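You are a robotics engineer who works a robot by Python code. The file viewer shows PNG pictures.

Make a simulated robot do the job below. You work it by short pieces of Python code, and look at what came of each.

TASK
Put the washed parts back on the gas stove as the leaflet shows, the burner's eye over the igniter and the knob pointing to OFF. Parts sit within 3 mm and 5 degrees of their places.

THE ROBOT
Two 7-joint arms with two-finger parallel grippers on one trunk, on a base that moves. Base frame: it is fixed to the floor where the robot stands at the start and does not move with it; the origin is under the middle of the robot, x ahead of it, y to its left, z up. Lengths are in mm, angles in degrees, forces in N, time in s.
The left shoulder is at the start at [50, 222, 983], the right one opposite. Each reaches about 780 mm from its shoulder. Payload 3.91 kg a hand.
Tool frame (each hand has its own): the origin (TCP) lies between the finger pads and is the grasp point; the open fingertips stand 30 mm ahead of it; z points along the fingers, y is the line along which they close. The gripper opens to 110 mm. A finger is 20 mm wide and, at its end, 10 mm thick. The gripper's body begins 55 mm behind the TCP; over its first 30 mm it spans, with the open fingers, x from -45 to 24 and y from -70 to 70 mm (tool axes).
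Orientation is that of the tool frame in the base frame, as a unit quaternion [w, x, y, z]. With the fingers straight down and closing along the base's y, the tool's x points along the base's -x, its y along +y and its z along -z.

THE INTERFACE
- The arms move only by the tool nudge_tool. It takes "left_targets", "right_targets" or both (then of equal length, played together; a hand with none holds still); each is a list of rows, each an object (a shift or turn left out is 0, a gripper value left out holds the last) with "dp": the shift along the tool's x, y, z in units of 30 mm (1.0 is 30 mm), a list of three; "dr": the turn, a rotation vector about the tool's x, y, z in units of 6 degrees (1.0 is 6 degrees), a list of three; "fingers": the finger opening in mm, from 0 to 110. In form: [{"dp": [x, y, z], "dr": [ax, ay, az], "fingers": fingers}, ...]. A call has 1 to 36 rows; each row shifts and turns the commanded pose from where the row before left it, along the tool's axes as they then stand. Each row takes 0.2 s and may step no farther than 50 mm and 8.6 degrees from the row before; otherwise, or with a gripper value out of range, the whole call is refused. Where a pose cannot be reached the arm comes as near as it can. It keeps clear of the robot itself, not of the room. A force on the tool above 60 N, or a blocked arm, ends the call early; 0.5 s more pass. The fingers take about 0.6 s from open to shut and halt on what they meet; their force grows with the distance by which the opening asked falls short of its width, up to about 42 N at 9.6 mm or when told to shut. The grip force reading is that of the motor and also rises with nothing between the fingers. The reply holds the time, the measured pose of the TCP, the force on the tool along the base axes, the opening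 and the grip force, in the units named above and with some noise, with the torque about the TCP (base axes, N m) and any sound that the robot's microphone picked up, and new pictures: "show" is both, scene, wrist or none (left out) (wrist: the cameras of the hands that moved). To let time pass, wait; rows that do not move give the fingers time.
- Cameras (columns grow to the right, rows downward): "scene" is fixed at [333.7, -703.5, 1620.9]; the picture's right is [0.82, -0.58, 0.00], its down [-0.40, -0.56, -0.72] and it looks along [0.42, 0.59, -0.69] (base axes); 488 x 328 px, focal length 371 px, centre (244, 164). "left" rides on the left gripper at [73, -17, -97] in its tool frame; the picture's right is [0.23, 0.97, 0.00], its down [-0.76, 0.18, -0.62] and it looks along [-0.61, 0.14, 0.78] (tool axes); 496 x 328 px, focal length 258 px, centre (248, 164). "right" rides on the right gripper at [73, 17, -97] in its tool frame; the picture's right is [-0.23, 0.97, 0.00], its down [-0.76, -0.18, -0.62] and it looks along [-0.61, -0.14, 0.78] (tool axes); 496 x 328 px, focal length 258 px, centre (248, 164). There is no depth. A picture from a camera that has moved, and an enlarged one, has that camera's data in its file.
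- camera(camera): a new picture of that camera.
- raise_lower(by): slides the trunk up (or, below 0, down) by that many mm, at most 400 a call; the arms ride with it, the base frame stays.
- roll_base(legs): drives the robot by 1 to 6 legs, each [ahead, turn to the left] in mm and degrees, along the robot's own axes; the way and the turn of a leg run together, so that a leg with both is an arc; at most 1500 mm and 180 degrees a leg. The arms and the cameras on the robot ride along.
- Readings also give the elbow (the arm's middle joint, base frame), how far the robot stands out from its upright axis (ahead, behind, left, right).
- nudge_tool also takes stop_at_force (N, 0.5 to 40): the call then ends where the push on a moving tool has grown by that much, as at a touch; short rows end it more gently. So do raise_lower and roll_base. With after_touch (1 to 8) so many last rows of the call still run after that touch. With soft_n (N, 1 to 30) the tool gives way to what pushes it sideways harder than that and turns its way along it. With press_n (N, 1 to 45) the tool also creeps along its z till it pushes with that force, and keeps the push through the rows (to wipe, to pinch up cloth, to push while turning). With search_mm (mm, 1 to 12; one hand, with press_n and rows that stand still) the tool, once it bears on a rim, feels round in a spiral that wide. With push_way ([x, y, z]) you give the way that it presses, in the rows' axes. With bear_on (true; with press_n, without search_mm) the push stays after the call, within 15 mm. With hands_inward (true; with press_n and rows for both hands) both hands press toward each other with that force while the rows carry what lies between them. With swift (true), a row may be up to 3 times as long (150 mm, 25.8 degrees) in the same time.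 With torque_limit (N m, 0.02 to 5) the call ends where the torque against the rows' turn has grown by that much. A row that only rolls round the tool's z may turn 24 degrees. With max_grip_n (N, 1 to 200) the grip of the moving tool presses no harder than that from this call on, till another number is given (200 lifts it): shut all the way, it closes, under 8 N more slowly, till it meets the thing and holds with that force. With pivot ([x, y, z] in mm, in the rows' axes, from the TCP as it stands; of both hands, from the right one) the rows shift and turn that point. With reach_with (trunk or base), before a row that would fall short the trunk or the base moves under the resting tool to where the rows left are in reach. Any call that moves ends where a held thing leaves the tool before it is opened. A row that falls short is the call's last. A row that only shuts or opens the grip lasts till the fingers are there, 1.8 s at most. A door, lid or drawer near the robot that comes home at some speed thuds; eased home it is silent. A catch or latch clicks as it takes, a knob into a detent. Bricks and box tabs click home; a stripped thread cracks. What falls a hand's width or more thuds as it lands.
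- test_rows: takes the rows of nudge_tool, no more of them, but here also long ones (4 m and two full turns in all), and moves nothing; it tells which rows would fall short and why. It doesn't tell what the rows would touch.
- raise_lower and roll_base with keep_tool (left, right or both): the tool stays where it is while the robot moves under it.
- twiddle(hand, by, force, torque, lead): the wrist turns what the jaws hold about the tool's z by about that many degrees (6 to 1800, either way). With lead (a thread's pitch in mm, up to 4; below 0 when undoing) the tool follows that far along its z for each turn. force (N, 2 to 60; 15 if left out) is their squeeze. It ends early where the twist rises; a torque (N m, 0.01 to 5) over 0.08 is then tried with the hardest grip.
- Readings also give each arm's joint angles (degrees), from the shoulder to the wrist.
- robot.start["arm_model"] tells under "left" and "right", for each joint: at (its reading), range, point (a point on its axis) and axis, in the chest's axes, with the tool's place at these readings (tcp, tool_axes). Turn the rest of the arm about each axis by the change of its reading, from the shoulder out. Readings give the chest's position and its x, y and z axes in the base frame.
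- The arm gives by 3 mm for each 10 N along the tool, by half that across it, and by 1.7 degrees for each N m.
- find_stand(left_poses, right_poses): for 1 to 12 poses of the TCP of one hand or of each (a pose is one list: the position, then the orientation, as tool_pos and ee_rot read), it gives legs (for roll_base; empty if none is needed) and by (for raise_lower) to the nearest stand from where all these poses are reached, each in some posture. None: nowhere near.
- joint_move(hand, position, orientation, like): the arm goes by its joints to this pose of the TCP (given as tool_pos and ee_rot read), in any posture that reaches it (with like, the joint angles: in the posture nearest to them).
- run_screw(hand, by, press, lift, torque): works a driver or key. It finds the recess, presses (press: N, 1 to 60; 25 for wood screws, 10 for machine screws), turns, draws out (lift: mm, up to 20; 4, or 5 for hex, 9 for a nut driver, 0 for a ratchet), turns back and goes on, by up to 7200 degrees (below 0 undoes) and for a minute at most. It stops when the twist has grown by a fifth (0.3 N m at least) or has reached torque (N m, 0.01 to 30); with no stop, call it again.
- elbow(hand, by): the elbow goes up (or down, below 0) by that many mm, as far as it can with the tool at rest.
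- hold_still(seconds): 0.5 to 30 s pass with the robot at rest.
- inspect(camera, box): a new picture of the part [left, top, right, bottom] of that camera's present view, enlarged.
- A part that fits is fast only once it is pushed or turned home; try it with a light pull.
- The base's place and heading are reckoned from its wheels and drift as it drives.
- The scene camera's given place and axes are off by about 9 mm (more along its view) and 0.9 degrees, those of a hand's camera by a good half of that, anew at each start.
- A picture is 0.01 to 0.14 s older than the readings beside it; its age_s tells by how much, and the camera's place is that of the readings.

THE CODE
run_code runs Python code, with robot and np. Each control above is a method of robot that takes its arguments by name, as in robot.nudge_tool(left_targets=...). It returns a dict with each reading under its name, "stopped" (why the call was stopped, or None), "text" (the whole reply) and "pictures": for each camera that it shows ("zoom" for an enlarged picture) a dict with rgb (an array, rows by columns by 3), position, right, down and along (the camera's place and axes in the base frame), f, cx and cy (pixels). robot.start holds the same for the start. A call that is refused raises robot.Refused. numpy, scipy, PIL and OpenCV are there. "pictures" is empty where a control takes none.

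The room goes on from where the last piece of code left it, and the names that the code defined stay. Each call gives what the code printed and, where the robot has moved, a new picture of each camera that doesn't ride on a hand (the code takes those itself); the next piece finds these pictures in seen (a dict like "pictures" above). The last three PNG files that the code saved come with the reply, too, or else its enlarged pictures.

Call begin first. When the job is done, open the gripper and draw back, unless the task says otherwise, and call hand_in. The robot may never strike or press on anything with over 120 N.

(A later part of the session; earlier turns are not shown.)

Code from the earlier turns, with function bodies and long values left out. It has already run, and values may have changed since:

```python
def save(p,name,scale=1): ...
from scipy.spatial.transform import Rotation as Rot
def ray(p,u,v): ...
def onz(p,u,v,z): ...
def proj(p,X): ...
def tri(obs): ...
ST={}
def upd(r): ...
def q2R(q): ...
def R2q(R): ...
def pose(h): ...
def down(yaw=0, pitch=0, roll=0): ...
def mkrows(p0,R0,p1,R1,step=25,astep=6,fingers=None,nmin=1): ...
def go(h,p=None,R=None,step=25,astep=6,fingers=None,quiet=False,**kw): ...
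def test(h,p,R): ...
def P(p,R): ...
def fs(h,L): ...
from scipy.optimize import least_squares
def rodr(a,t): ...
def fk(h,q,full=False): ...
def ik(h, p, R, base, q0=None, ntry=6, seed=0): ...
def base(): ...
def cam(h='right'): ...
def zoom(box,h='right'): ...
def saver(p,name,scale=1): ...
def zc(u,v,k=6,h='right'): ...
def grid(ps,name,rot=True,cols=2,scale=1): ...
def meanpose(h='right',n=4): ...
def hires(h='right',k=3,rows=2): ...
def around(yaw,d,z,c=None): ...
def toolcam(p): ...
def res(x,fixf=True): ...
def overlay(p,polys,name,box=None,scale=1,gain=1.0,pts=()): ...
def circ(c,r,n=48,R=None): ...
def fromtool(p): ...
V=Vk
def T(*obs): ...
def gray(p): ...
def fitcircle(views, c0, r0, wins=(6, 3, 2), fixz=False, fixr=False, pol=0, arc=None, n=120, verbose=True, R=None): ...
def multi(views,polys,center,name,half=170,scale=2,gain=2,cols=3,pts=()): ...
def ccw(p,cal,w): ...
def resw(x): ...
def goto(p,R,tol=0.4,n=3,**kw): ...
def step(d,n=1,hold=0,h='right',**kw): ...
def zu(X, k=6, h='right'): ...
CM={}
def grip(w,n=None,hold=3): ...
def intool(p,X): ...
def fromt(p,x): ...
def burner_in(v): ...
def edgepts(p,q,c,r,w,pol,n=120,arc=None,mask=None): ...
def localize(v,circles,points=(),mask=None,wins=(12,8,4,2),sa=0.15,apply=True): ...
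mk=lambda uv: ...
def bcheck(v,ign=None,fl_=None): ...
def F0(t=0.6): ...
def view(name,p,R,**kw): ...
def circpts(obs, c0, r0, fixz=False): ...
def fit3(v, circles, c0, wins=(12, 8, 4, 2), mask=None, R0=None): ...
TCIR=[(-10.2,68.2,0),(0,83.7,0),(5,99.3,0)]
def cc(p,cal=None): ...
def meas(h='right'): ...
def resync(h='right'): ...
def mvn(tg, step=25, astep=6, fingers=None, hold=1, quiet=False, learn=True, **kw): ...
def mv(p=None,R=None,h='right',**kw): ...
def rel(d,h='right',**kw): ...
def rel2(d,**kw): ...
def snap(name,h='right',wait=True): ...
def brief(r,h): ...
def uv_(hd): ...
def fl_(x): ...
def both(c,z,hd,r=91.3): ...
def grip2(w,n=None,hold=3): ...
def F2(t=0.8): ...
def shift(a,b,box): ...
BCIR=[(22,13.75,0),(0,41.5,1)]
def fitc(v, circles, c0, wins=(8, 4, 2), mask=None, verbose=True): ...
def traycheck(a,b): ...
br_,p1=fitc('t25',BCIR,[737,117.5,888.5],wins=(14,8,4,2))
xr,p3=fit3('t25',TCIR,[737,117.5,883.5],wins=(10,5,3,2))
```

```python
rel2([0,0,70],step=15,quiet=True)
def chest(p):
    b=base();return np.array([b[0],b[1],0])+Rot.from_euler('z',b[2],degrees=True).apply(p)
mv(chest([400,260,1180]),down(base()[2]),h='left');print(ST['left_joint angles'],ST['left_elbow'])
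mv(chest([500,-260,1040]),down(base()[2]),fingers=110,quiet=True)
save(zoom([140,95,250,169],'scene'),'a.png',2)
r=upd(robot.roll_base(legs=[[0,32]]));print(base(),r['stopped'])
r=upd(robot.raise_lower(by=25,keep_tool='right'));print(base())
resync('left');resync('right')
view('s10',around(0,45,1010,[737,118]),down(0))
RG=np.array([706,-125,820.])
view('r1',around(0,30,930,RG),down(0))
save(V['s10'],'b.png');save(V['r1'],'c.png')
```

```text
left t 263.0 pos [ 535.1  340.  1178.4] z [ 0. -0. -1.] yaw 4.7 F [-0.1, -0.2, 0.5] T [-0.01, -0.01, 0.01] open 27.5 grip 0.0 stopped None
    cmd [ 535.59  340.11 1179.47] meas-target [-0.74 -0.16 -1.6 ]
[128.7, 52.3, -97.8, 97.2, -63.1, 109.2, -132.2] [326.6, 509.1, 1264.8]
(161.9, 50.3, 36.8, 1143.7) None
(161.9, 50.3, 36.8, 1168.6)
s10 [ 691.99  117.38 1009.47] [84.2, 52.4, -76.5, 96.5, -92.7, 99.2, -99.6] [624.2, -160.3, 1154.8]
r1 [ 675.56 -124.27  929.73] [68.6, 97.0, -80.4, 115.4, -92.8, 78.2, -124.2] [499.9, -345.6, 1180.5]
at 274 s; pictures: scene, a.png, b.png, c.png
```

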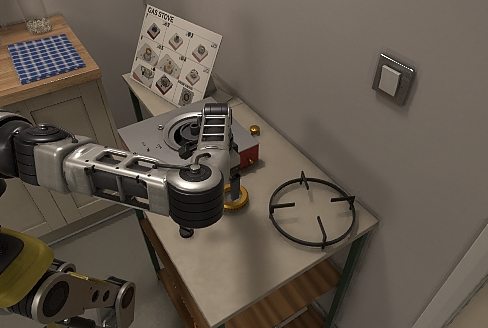

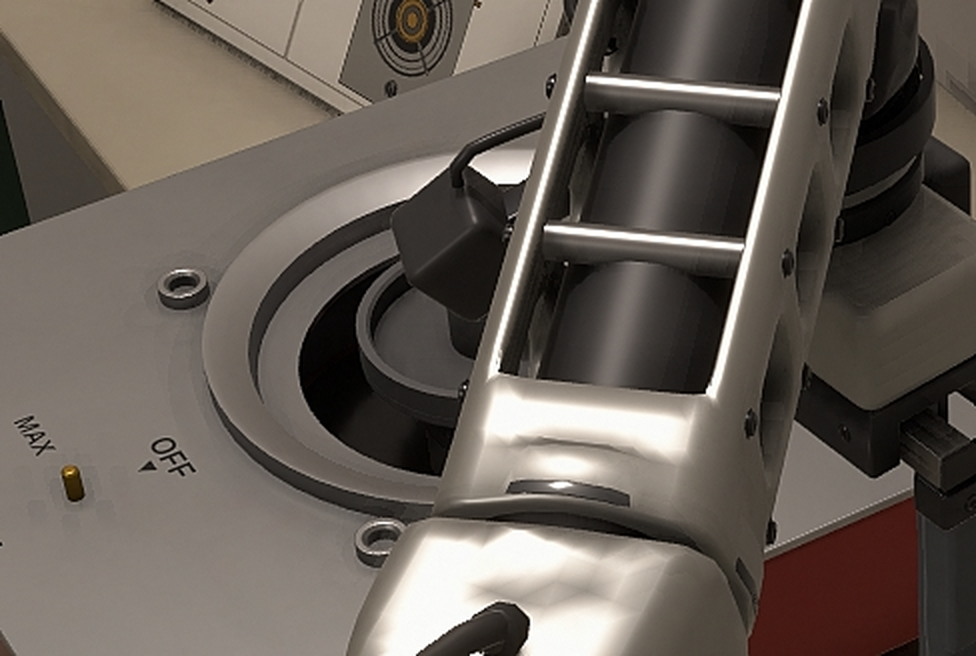

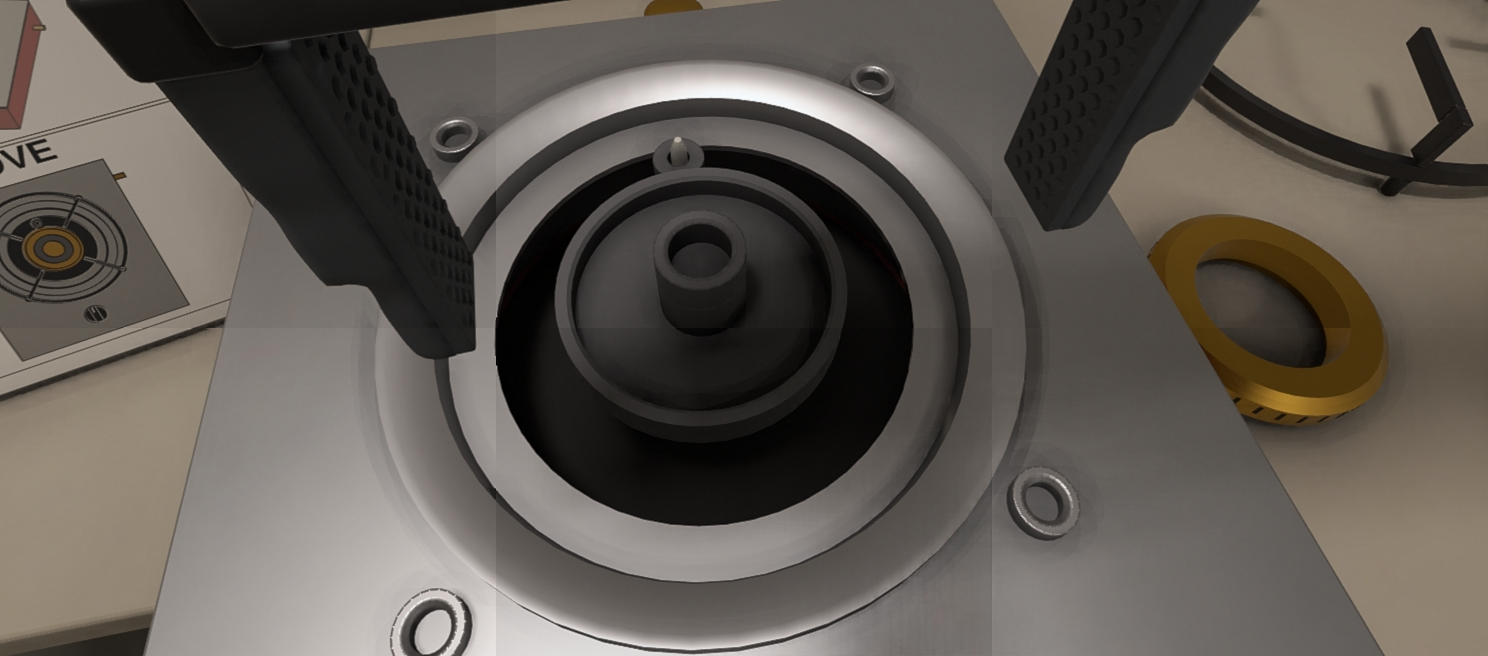

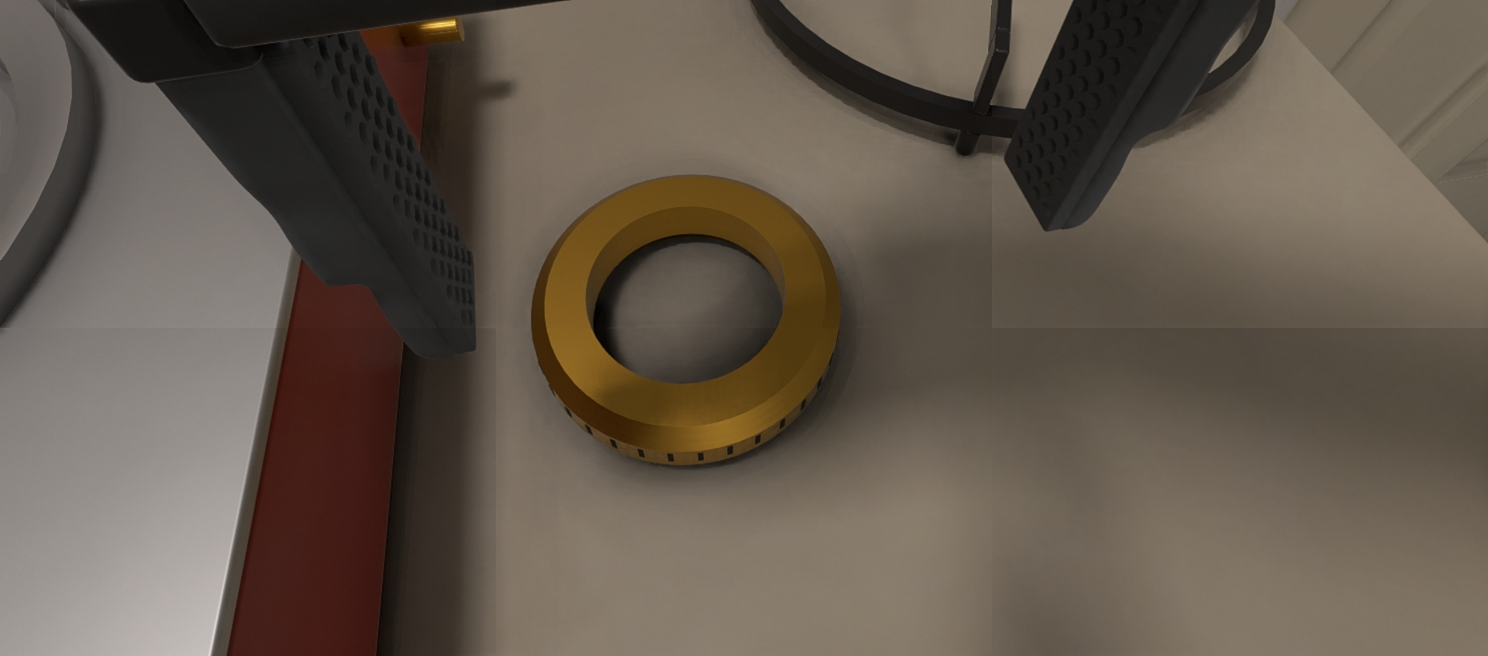

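```python
view('r2',around(-40,65,900,RG),down(-40,22))
b0=onz(cc(V['s10']),700,248,910);BC,_=fitc('s10',BCIR,b0-[0,0,22]);xt,_=fit3('s10',TCIR,BC-[0,0,3],wins=(10,5,3,2))
save(V['r2'],'a.png')
save(zu([706,-125,812],4),'b.png',2)
```

```text
r2 [655.69 -83.14 900.21] [62.7, 85.2, -82.6, 128.6, -123.1, 88.0, -55.6] [544.5, -310.7, 1150.4]
s10 centre [737.39 123.29 887.09] in tool [-44.91   5.91 122.57] n [158, 151] mad 0.71
s10 centre [735.89 122.74 886.82] tilt about x,y [-0.07  0.22] in tool [-43.42   5.36 122.83] n [193, 183, 178] mad 0.45
at 277 s; pictures: scene, a.png, b.png
```

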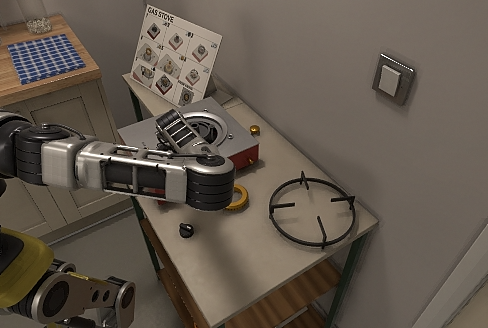

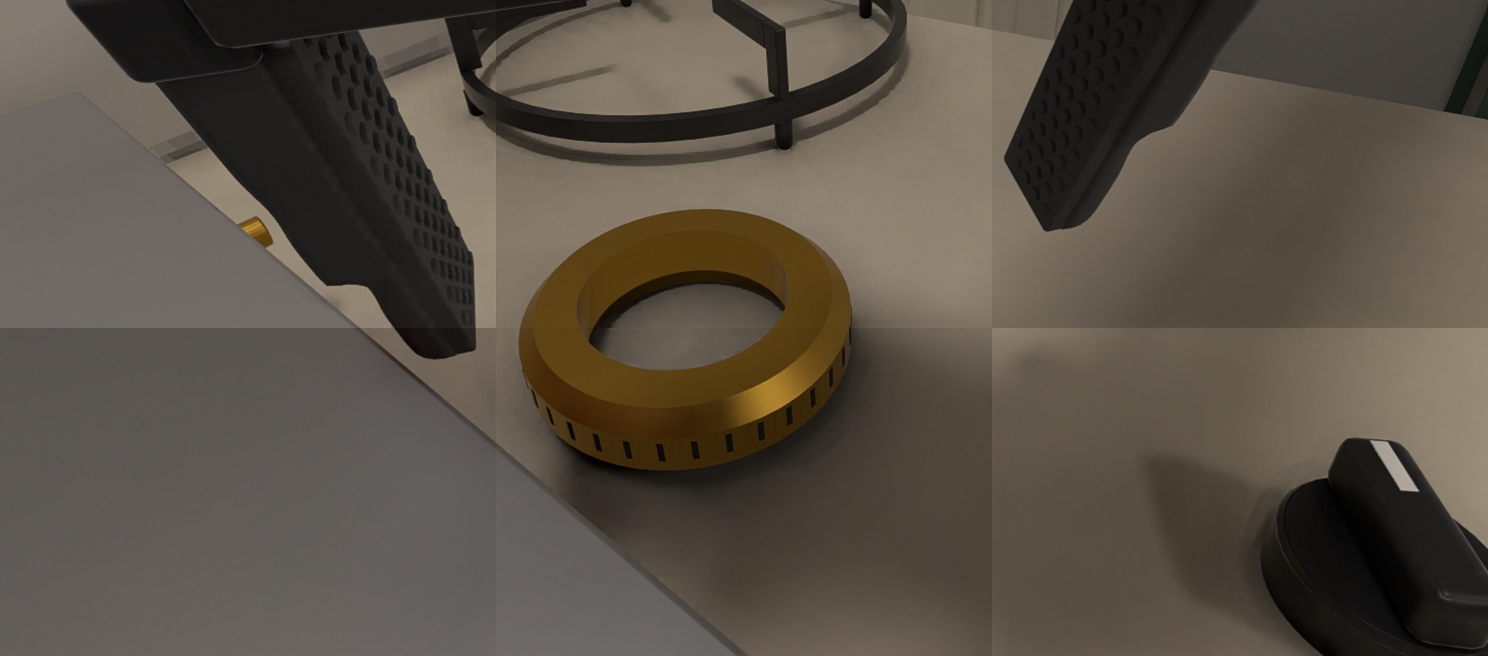

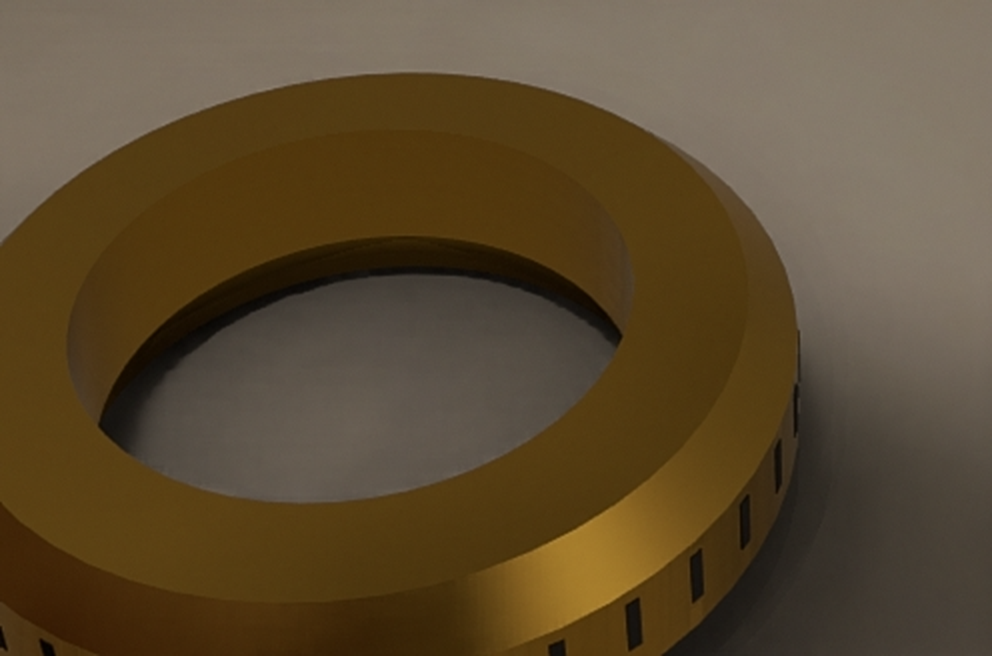

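```python
ri=circpts({'r1':[(690,206),(586,300),(785,295),(682,383)],'r2':[(700,230),(578,315),(787,293),(660,370)]},[706,-125,824],29)
rt=circpts({'r1':[(545,305),(826,300),(682,425)],'r2':[(705,209),(660,407),(833,300),(532,330)]},[706,-125,824],41)
rs=circpts({'r1':[(531,318),(840,312),(682,451)],'r2':[(518,343),(851,310),(665,438)]},[706,-125,818],46)
rb=circpts({'r1':[(682,465),(590,438),(790,427)],'r2':[(670,471),(560,440),(800,427)]},[706,-125,808],46)
for nm,v,u in (('inner bottom','r2',(705,270)),('skirt bottom','r2',(705,282)),('side bottom','r2',(670,471))):
    for z_ in(799,803,806,809,812):print(nm,z_,np.linalg.norm(onz(cc(V[v]),*u,z_)[:2]-ri[:2]).round(1),end='; ')
    print()
ri=fitcircle(['r1','r2'],ri[:3],ri[3],wins=(3,2));rt=fitcircle(['r1','r2'],rt[:3],rt[3],wins=(3,2))
multi(['r1','r2'],[circ(x[:3],x[3]) for x in(ri,rt,rs,rb)],ri[:3],'a.png',half=200,scale=1.8,gain=1.5,cols=2)
```

```text
pts [ 712.68 -112.2   822.75   29.45] res 0.35
pts [ 712.99 -112.45  822.36   41.56] res 0.43
pts [ 712.49 -112.17  818.46   46.37] res 0.14
pts [ 713.12 -112.44  808.28   47.86] res 0.16
inner bottom 799 39.3; inner bottom 803 34.3; inner bottom 806 30.6; inner bottom 809 26.9; inner bottom 812 23.2; 
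skirt bottom 799 33.0; skirt bottom 803 28.2; skirt bottom 806 24.6; skirt bottom 809 21.0; skirt bottom 812 17.5; 
side bottom 799 40.4; side bottom 803 43.5; side bottom 806 45.8; side bottom 809 48.1; side bottom 812 50.4; 
c [ 712.48 -112.23  822.71] r 29.62 n [119, 118] mad 0.26
c [ 712.47 -112.12  822.78] r 41.44 n [101, 120] mad 0.49
at 277 s; pictures: a.png
```

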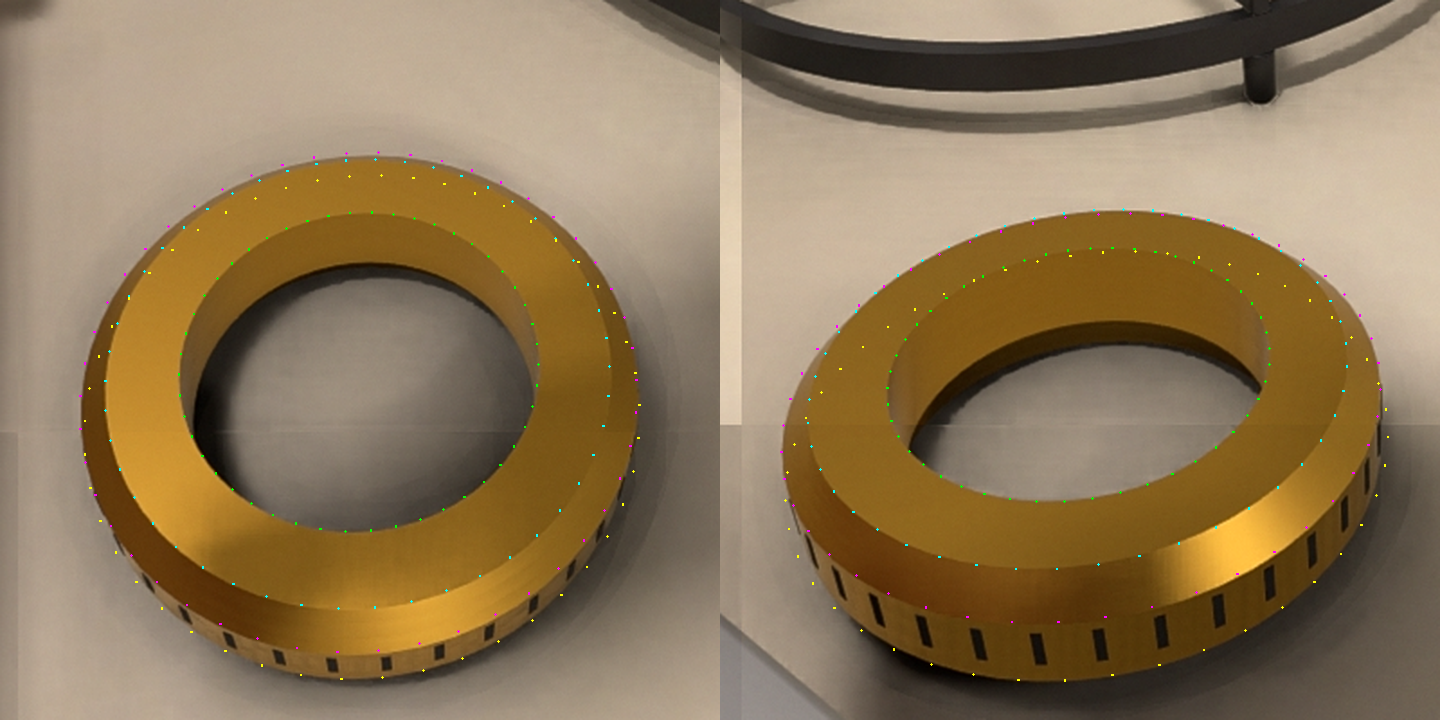

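```python
RCIR=[(0,29.6,0),(0,41.45,0)]
mv([712.5,-112.2,900],down(-50),quiet=True)
mv([712.5,-112.2,865],down(-50),step=10,quiet=True)
snap('r3');x,pl=fitc('r3',RCIR,[712.5,-112.2,822.7]);d=x-[712.5,-112.2,822.7]
tgt=CM['p']+[*(x[:2]-V['r3']['tool'][0][:2]),0];tgt[2]=838.8
mv(tgt,step=5,stop_at_force=5,learn=False)
snap('r4');x,pl=fitc('r4',RCIR,x);overlay(V['r4'],pl,'a.png',gain=1.4)
```

```text
r3 centre [ 713.05 -112.55  822.43] in tool [ 0.31  0.38 42.46] n [158, 157] mad 0.25
right t 281.5 pos [ 714.4 -111.3  840.2] z [-0.  0. -1.] yaw -49.8 F [-0.2, 0.3, -0.8] T [-0.01, 0.03, 0.0] open 109.9 grip 0.0 stopped None
    cmd [ 712.71 -112.08  838.8 ] meas-target [0.64 0.5  1.19]
r4 centre [ 713.02 -113.03  821.75] in tool [-0.93 -0.74 17.65] n [158, 152] mad 0.25
at 282 s; pictures: scene, a.png
```

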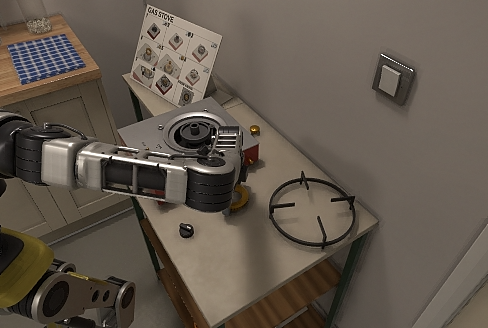

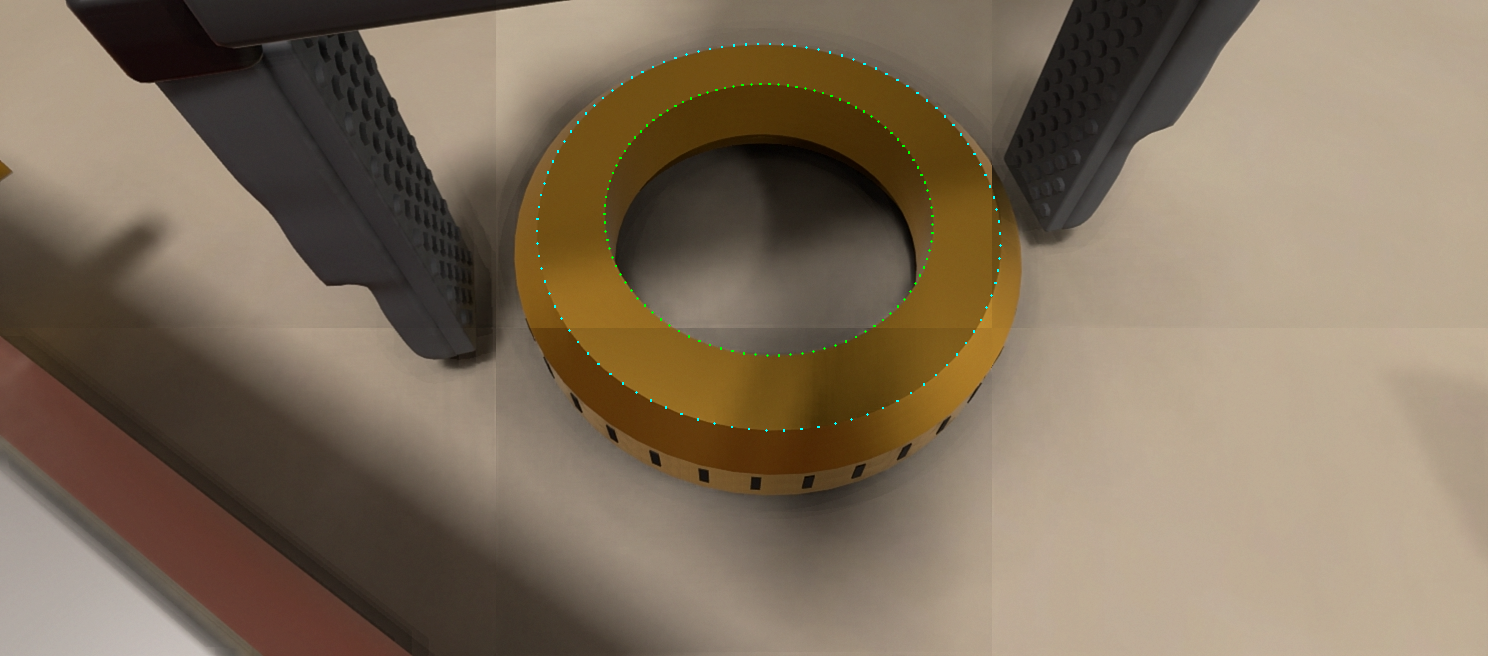

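```python
rel(CM['R'].apply([-0.7,-0.5,1.8]),learn=False,quiet=True)
grip(98,hold=1);grip(0,25)
rel([0,0,15],step=4,learn=False,quiet=True);F0(1)
snap('r5');x5,pl=fit3('r5',RCIR,fromt(V['r5'],[0,0,16]),wins=(10,5,3,2))
rel([0,0,110],step=15,quiet=True)
mv([BC[0],BC[1],965],down(0))
snap('r6');x6,pl=fit3('r6',RCIR,fromt(V['r6'],intool(V['r5'],x5[:3])),wins=(6,3,2))
overlay(V['r6'],pl+[circ(BC+[0,0,dz],r,100) for dz,r,_ in BCIR]+[circ(xt[:3]+[0,0,dz],r,150) for dz,r,_ in TCIR],'a.png',gain=1.4)
```

```text
right t 283.5 pos [ 713.3 -113.3  835.9] z [-0. -0. -1.] yaw -49.8 F [-0.1, -0.4, 0.4] T [0.01, -0.02, -0.02] open 97.8 grip 0.0 stopped None
right t 284.7 pos [ 713.4 -113.2  835.9] z [-0.  0. -1.] yaw -49.8 F [-0.3, 0.0, 0.7] T [-0.04, -0.05, -0.03] open 92.8 grip 25.4 stopped None
F [0.2, 0.4, -1.7] T [0.03, -0.03, 0.02] pos [712.6, -112.7, 851.4]
r5 centre [ 712.27 -112.58  837.33] tilt about x,y [0.3  0.17] in tool [ 0.38 -0.2  14.42] n [200, 196] mad 0.25
right t 292.1 pos [738.1 124.4 964.7] z [ 0.   -0.01 -1.  ] yaw -0.2 F [-1.5, -0.6, -2.1] T [0.0, -0.01, -0.01] open 92.8 grip 25.1 stopped None
    cmd [737.56 123.58 964.97] meas-target [ 0.67  1.17 -0.1 ]
r6 centre [737.5  123.72 950.5 ] tilt about x,y [-0.23  0.21] in tool [ 0.34 -0.22 14.43] n [200, 180] mad 0.24
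at 293 s; pictures: scene, a.png
```

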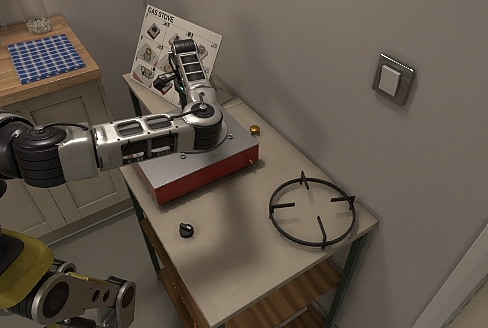

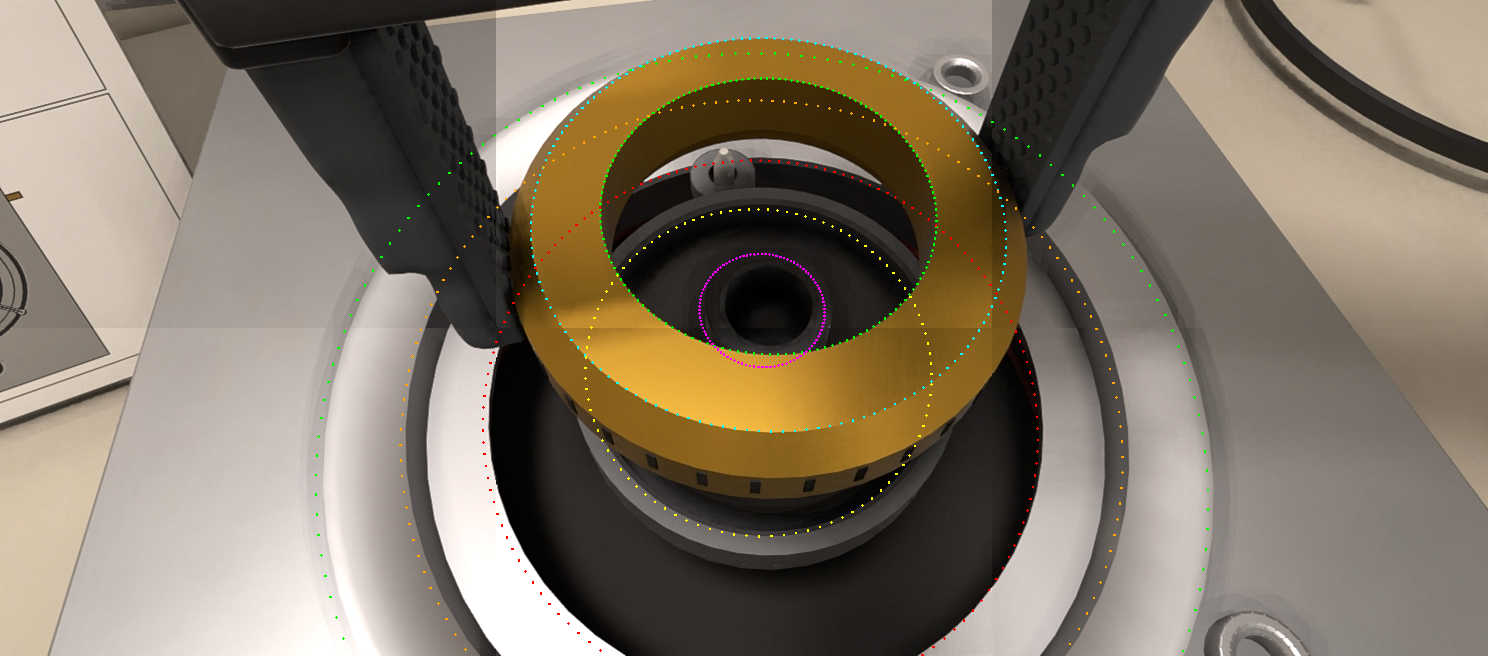

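```python
def fitz(v,circles,c0,wins=(8,4,2),mask=None):
    p=V[v];q=cc(p);x=np.array(c0,float)
    for w in wins:
        D=[edgepts(p,q,x+[0,0,dz],r,w,pol,n=160,mask=mask) for dz,r,pol in circles];x0=x.copy()
        f=lambda y:np.concatenate([np.sum((proj(q,X+np.r_[y,x0[2]]-x0)-e)*nn,1) for X,e,nn in D if len(X)])
        s=least_squares(f,x[:2],loss='soft_l1' if w>4 else 'cauchy');x=np.r_[s.x,x0[2]]
    print(v,'centre',x,'n',[len(d[0]) for d in D],'mad %.2f'%np.median(np.abs(s.fun)));return x
for v,c in(('s10',BC),('t25',[736.7,117.7,888.9])):
    t_,_=fitc(v,TCIR,[c[0],c[1],886.3]);b_=fitz(v,BCIR,[c[0],c[1],t_[2]+2.3]);print('tray-burner',t_-b_)
mv(CM['p']+[0,-1.2,-31],step=5,stop_at_force=4,learn=False)
snap('r7');x7,pl=fit3('r7',RCIR,fromt(V['r7'],[0.35,-0.2,14.4]),wins=(6,3,2))
mring=lambda uv:(np.linalg.norm((uv-[770,268])/[270,245],axis=1)>1)&(uv[:,1]>290)|(np.linalg.norm((uv-[768,245])/[140,100],axis=1)<1)
t7,p1=fitc('r7',TCIR,[737,122,886.3],mask=mring,wins=(12,8,4,2));b7=fitz('r7',BCIR,[737,122,t7[2]+2.3],mask=mring)
print('ring',x7[:3])
overlay(V['r7'],pl+p1+[circ(b7+[0,0,dz],r,100) for dz,r,_ in BCIR],'a.png',gain=1.6)
```

```text
s10 centre [735.87 122.69 886.64] in tool [-43.4    5.31 123.01] n [155, 143, 141] mad 0.46
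s10 centre [736.08 123.52 888.94] n [158, 130] mad 0.50
tray-burner [-0.2  -0.84 -2.3 ]
t25 centre [736.69 116.59 885.78] in tool [-1.2  91.21 67.37] n [108, 63, 68] mad 0.47
t25 centre [737.08 118.23 888.08] n [154, 138] mad 0.68
tray-burner [-0.39 -1.64 -2.3 ]
right t 294.5 pos [735.5 120.9 932.6] z [ 0.   -0.01 -1.  ] yaw -0.3 F [-0.7, -1.1, -2.1] T [-0.03, 0.01, -0.01] open 92.8 grip 25.6 stopped None
    cmd [737.56 122.38 933.97] meas-target [-1.26 -1.25 -1.15]
r7 centre [736.64 121.45 918.96] tilt about x,y [-0.2   0.16] in tool [ 0.32 -0.22 14.44] n [200, 186] mad 0.26
r7 centre [736.78 121.7  886.78] in tool [ 0.24  0.22 46.62] n [63, 32, 35] mad 0.34
r7 centre [736.96 122.48 889.08] n [159, 0] mad 1.00
ring [736.64 121.45 918.96]
at 295 s; pictures: scene, a.png
```

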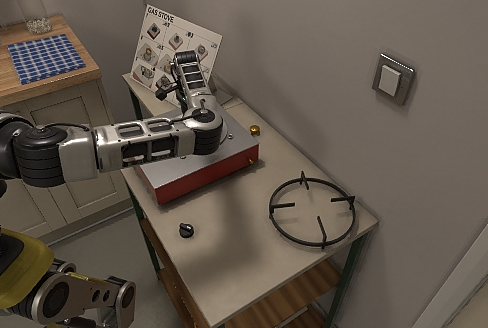

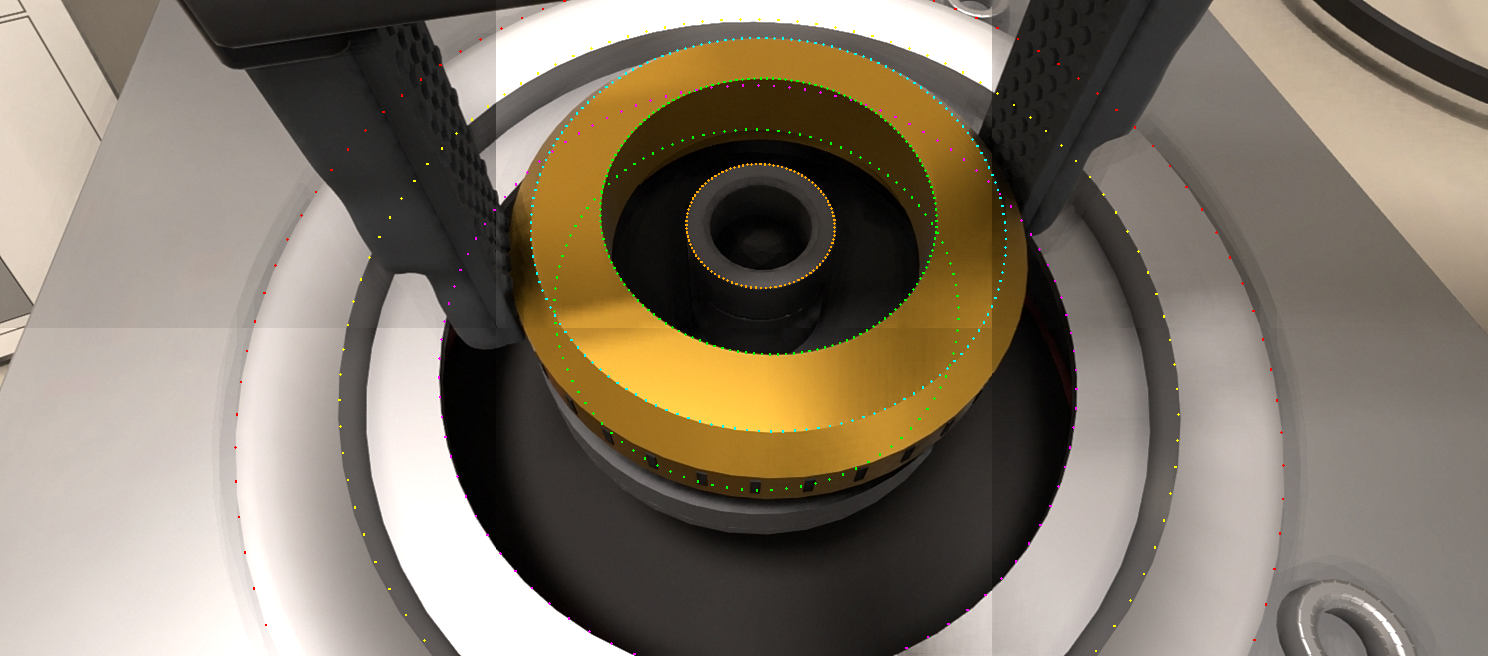

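```python
rel([0.3,1.1,-2],learn=False,quiet=True,step=1)
r=rel([0,0,-15],step=0.8,stop_at_force=5,learn=False);F0()
snap('r8');x8,pl=fit3('r8',RCIR,fromt(V['r8'],[0.35,-0.2,14.4]),wins=(6,3,2))
t8,p1=fitc('r8',TCIR,[737,122,886.3],mask=mring,wins=(12,8,4,2));print('ring top above tray step',x8[:3]-t8)
overlay(V['r8'],pl+p1,'a.png',gain=1.6)
```

```text
RESYNC right [-1.56  1.1   8.46]
right t 298.5 pos [736.3 123.6 925.6] z [-0. -0. -1.] yaw -0.3 F [-1.7, -0.2, -2.5] T [0.01, 0.07, 0.01] open 92.7 grip 25.3 stopped stopped in row 10 (right hand): the force on the tool changed by as much as was asked; the commanded pose now lies on the row's line, as far along as the tool got
    cmd [736.3  124.58 925.43] meas-target [-1.56  1.1   8.46]
F [-1.5, -1.0, -3.5] T [0.01, 0.09, -0.02] pos [736.4, 123.6, 925.9]
r8 centre [735.51 124.26 911.03] tilt about x,y [ 0.24 -1.8 ] in tool [ 0.78 -0.27 14.4 ] n [198, 182] mad 0.25
r8 centre [735.99 123.08 886.28] in tool [ 0.3  -1.35 39.16] n [64, 32, 33] mad 0.41
ring top above tray step [-0.47  1.19 24.75]
at 300 s; pictures: scene, a.png
```

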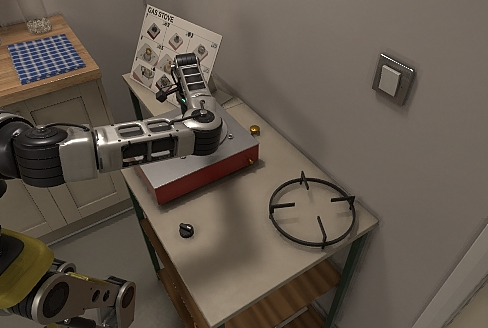

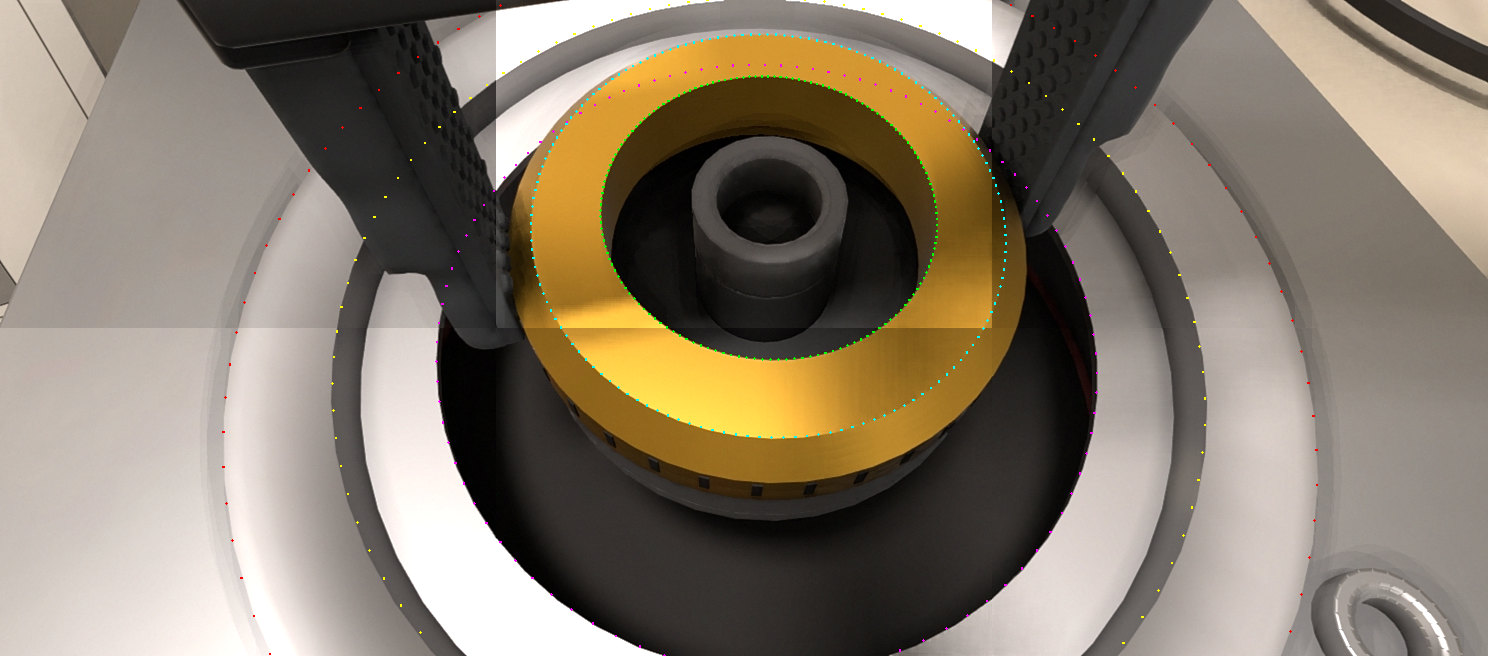

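```python
rel([-0.5,-0.4,0],learn=False,quiet=True);F0()
r=rel([0,0,-8],step=0.6,stop_at_force=8,learn=False);F0()
snap('r9');x9,pl=fit3('r9',RCIR,fromt(V['r9'],[0.35,-0.2,14.4]),wins=(8,4,2))
t9,p1=fitc('r9',TCIR,[737,122,886.3],mask=mring,wins=(12,8,4,2));print('ring top above tray step',x9[:3]-t9)
overlay(V['r9'],pl+p1,'a.png',gain=1.6)
```

```text
F [0.6, -1.0, -1.8] T [0.01, 0.01, -0.02] pos [735.8, 122.3, 924.2]
RESYNC right [ 1.4  -0.55  5.08]
right t 304.2 pos [737.3 122.5 922.5] z [-0. -0. -1.] yaw -0.3 F [-0.4, 0.0, 0.4] T [0.06, 0.02, 0.01] open 92.7 grip 25.0 stopped stopped in row 14 (right hand): the force on the tool changed by as much as was asked; the commanded pose now lies on the row's line, as far along as the tool got
    cmd [737.2  123.63 922.52] meas-target [ 1.4  -0.55  5.08]
F [0.3, 0.5, 0.5] T [0.07, 0.04, 0.0] pos [737.3, 122.5, 922.5]
r9 centre [736.84 123.4  908.1 ] tilt about x,y [-0.    0.49] in tool [ 0.35 -0.2  14.42] n [198, 182] mad 0.24
r9 centre [736.8  122.06 886.58] in tool [ 0.39 -1.5  35.94] n [63, 28, 32] mad 0.38
ring top above tray step [ 0.05  1.35 21.52]
at 305 s; pictures: scene, a.png
```

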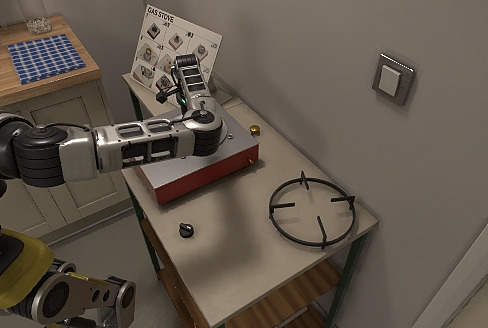

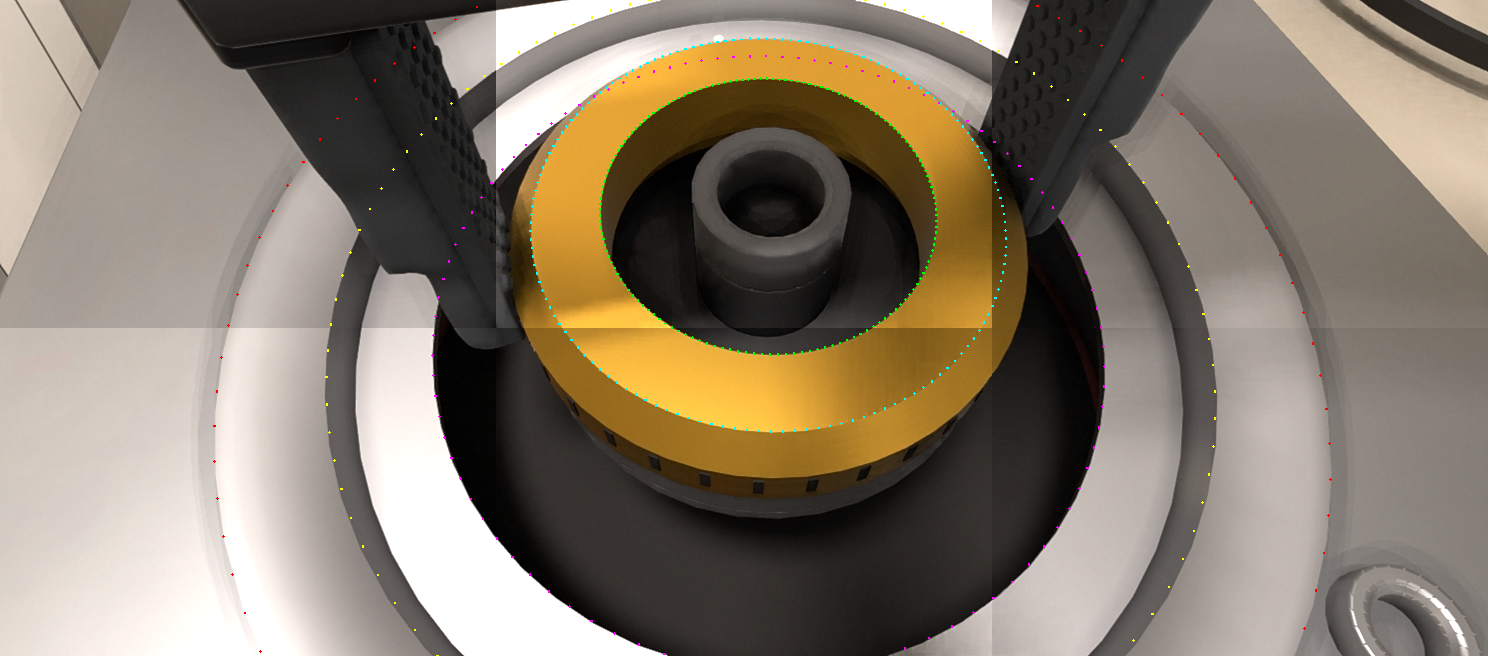

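```python
grip(97,hold=1);grip(106,hold=1)
rel([0,0,50],step=10,quiet=True)
view('r10',[665,122,965],down(0,25))
save(zu([700,122,893],4),'a.png',2)
x,pl=fit3('r10',RCIR,[737,123,908],wins=(12,8,4,2));save(V['r10'],'b.png')
```

```text
right t 306.3 pos [737.5 122.3 922.6] z [ 0.  0. -1.] yaw 0.0 F [-0.1, -0.3, 0.0] T [0.02, -0.02, 0.06] open 96.6 grip 0.0 stopped None
right t 307.1 pos [737.4 122.4 922.6] z [ 0.  0. -1.] yaw 0.0 F [0.5, 0.1, -0.3] T [0.02, -0.01, -0.01] open 105.6 grip 0.0 stopped None
r10 [664.97 120.56 964.69] [76.3, 53.3, -79.7, 118.1, -122.2, 97.3, -81.5] [620.3, -167.2, 1123.6]
r10 centre [735.75 124.41 908.21] tilt about x,y [0.06 0.36] in tool [-40.52   3.82  80.98] n [200, 162] mad 0.25
at 311 s; pictures: scene, a.png, b.png
```

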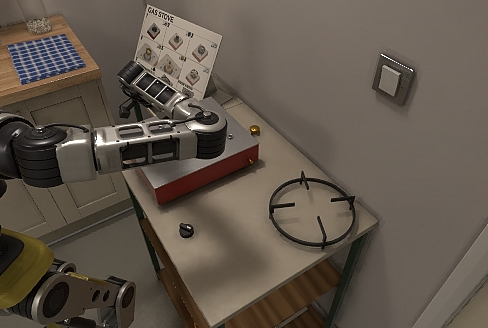

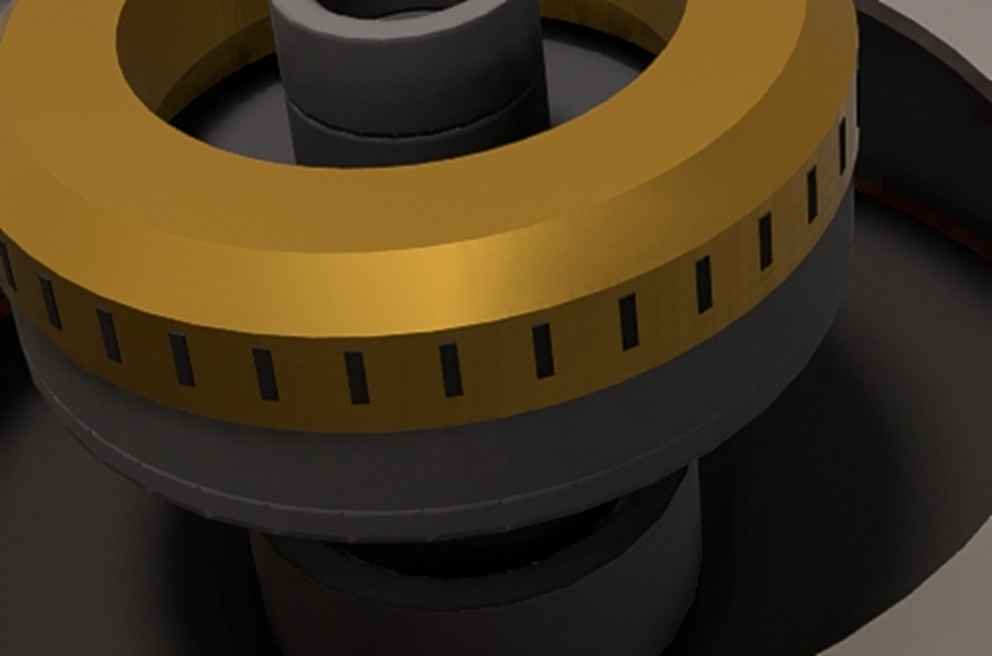

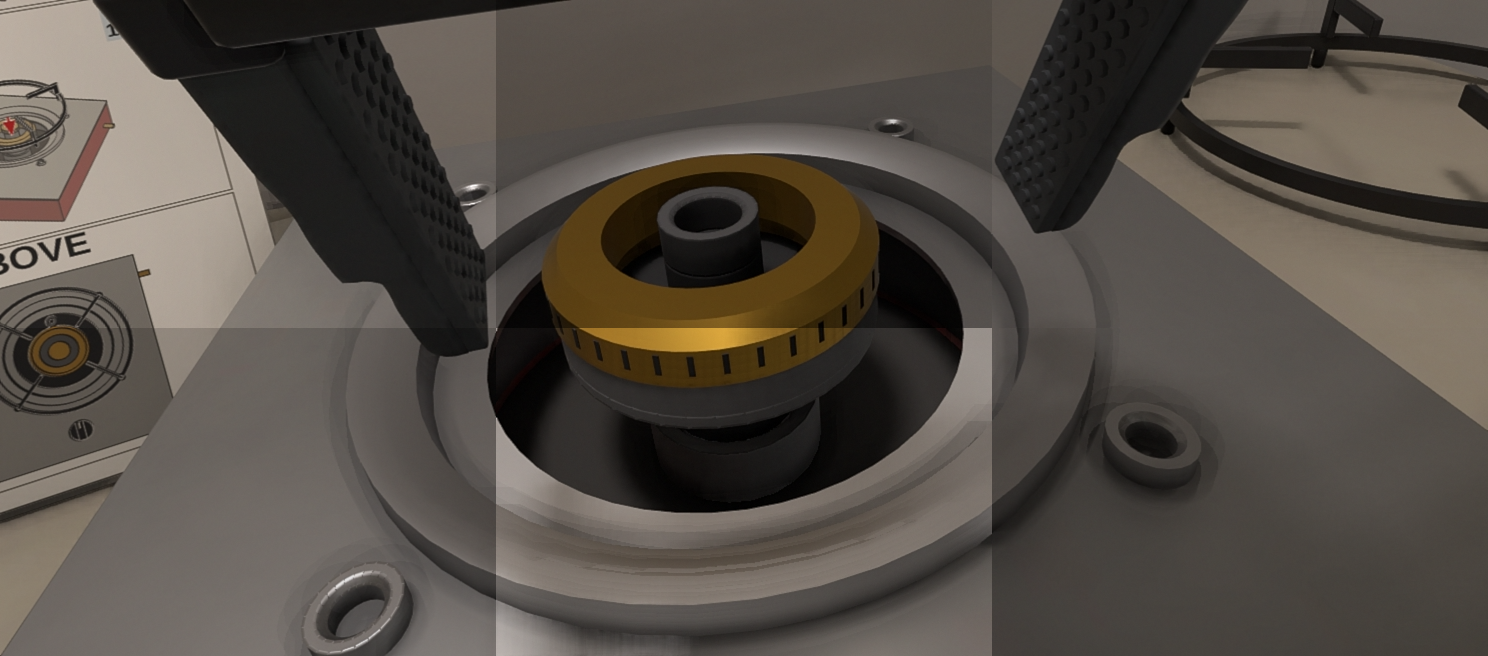

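```python
mv([700,0,1030],down(0),quiet=True,fingers=70)
r=upd(robot.roll_base(legs=[[0,26]]));print(base(),r['stopped'])
r=upd(robot.raise_lower(by=-60,keep_tool='right'));print(base())
resync('left');resync('right')
print(T(('s3',232,468),('b1',209,432),('s1',988,155)))
view('s11',around(0,45,1010,[737,125]),down(0))
test('right',[890,125,960],down(0))
view('c1',[890,125,960],down(0))
save(V['s11'],'a.png');save(V['c1'],'b.png')
```

```text
(159.1, 46.7, 63.2, 1166.8) None
(159.1, 46.7, 63.2, 1109.8)
(array([950.11, 109.04, 812.32]), array([1.21, 1.39, 2.45]))
s11 [ 690.41  124.85 1011.95] [82.5, 95.2, -64.3, 114.9, -81.5, 106.2, -96.0] [645.0, -145.5, 1121.5]
every row is in reach
c1 [891.41 124.43 958.98] [78.5, 76.9, -65.2, 59.2, -99.2, 100.3, -135.7] [674.1, -59.6, 1101.8]
at 321 s; pictures: scene, a.png, b.png
```

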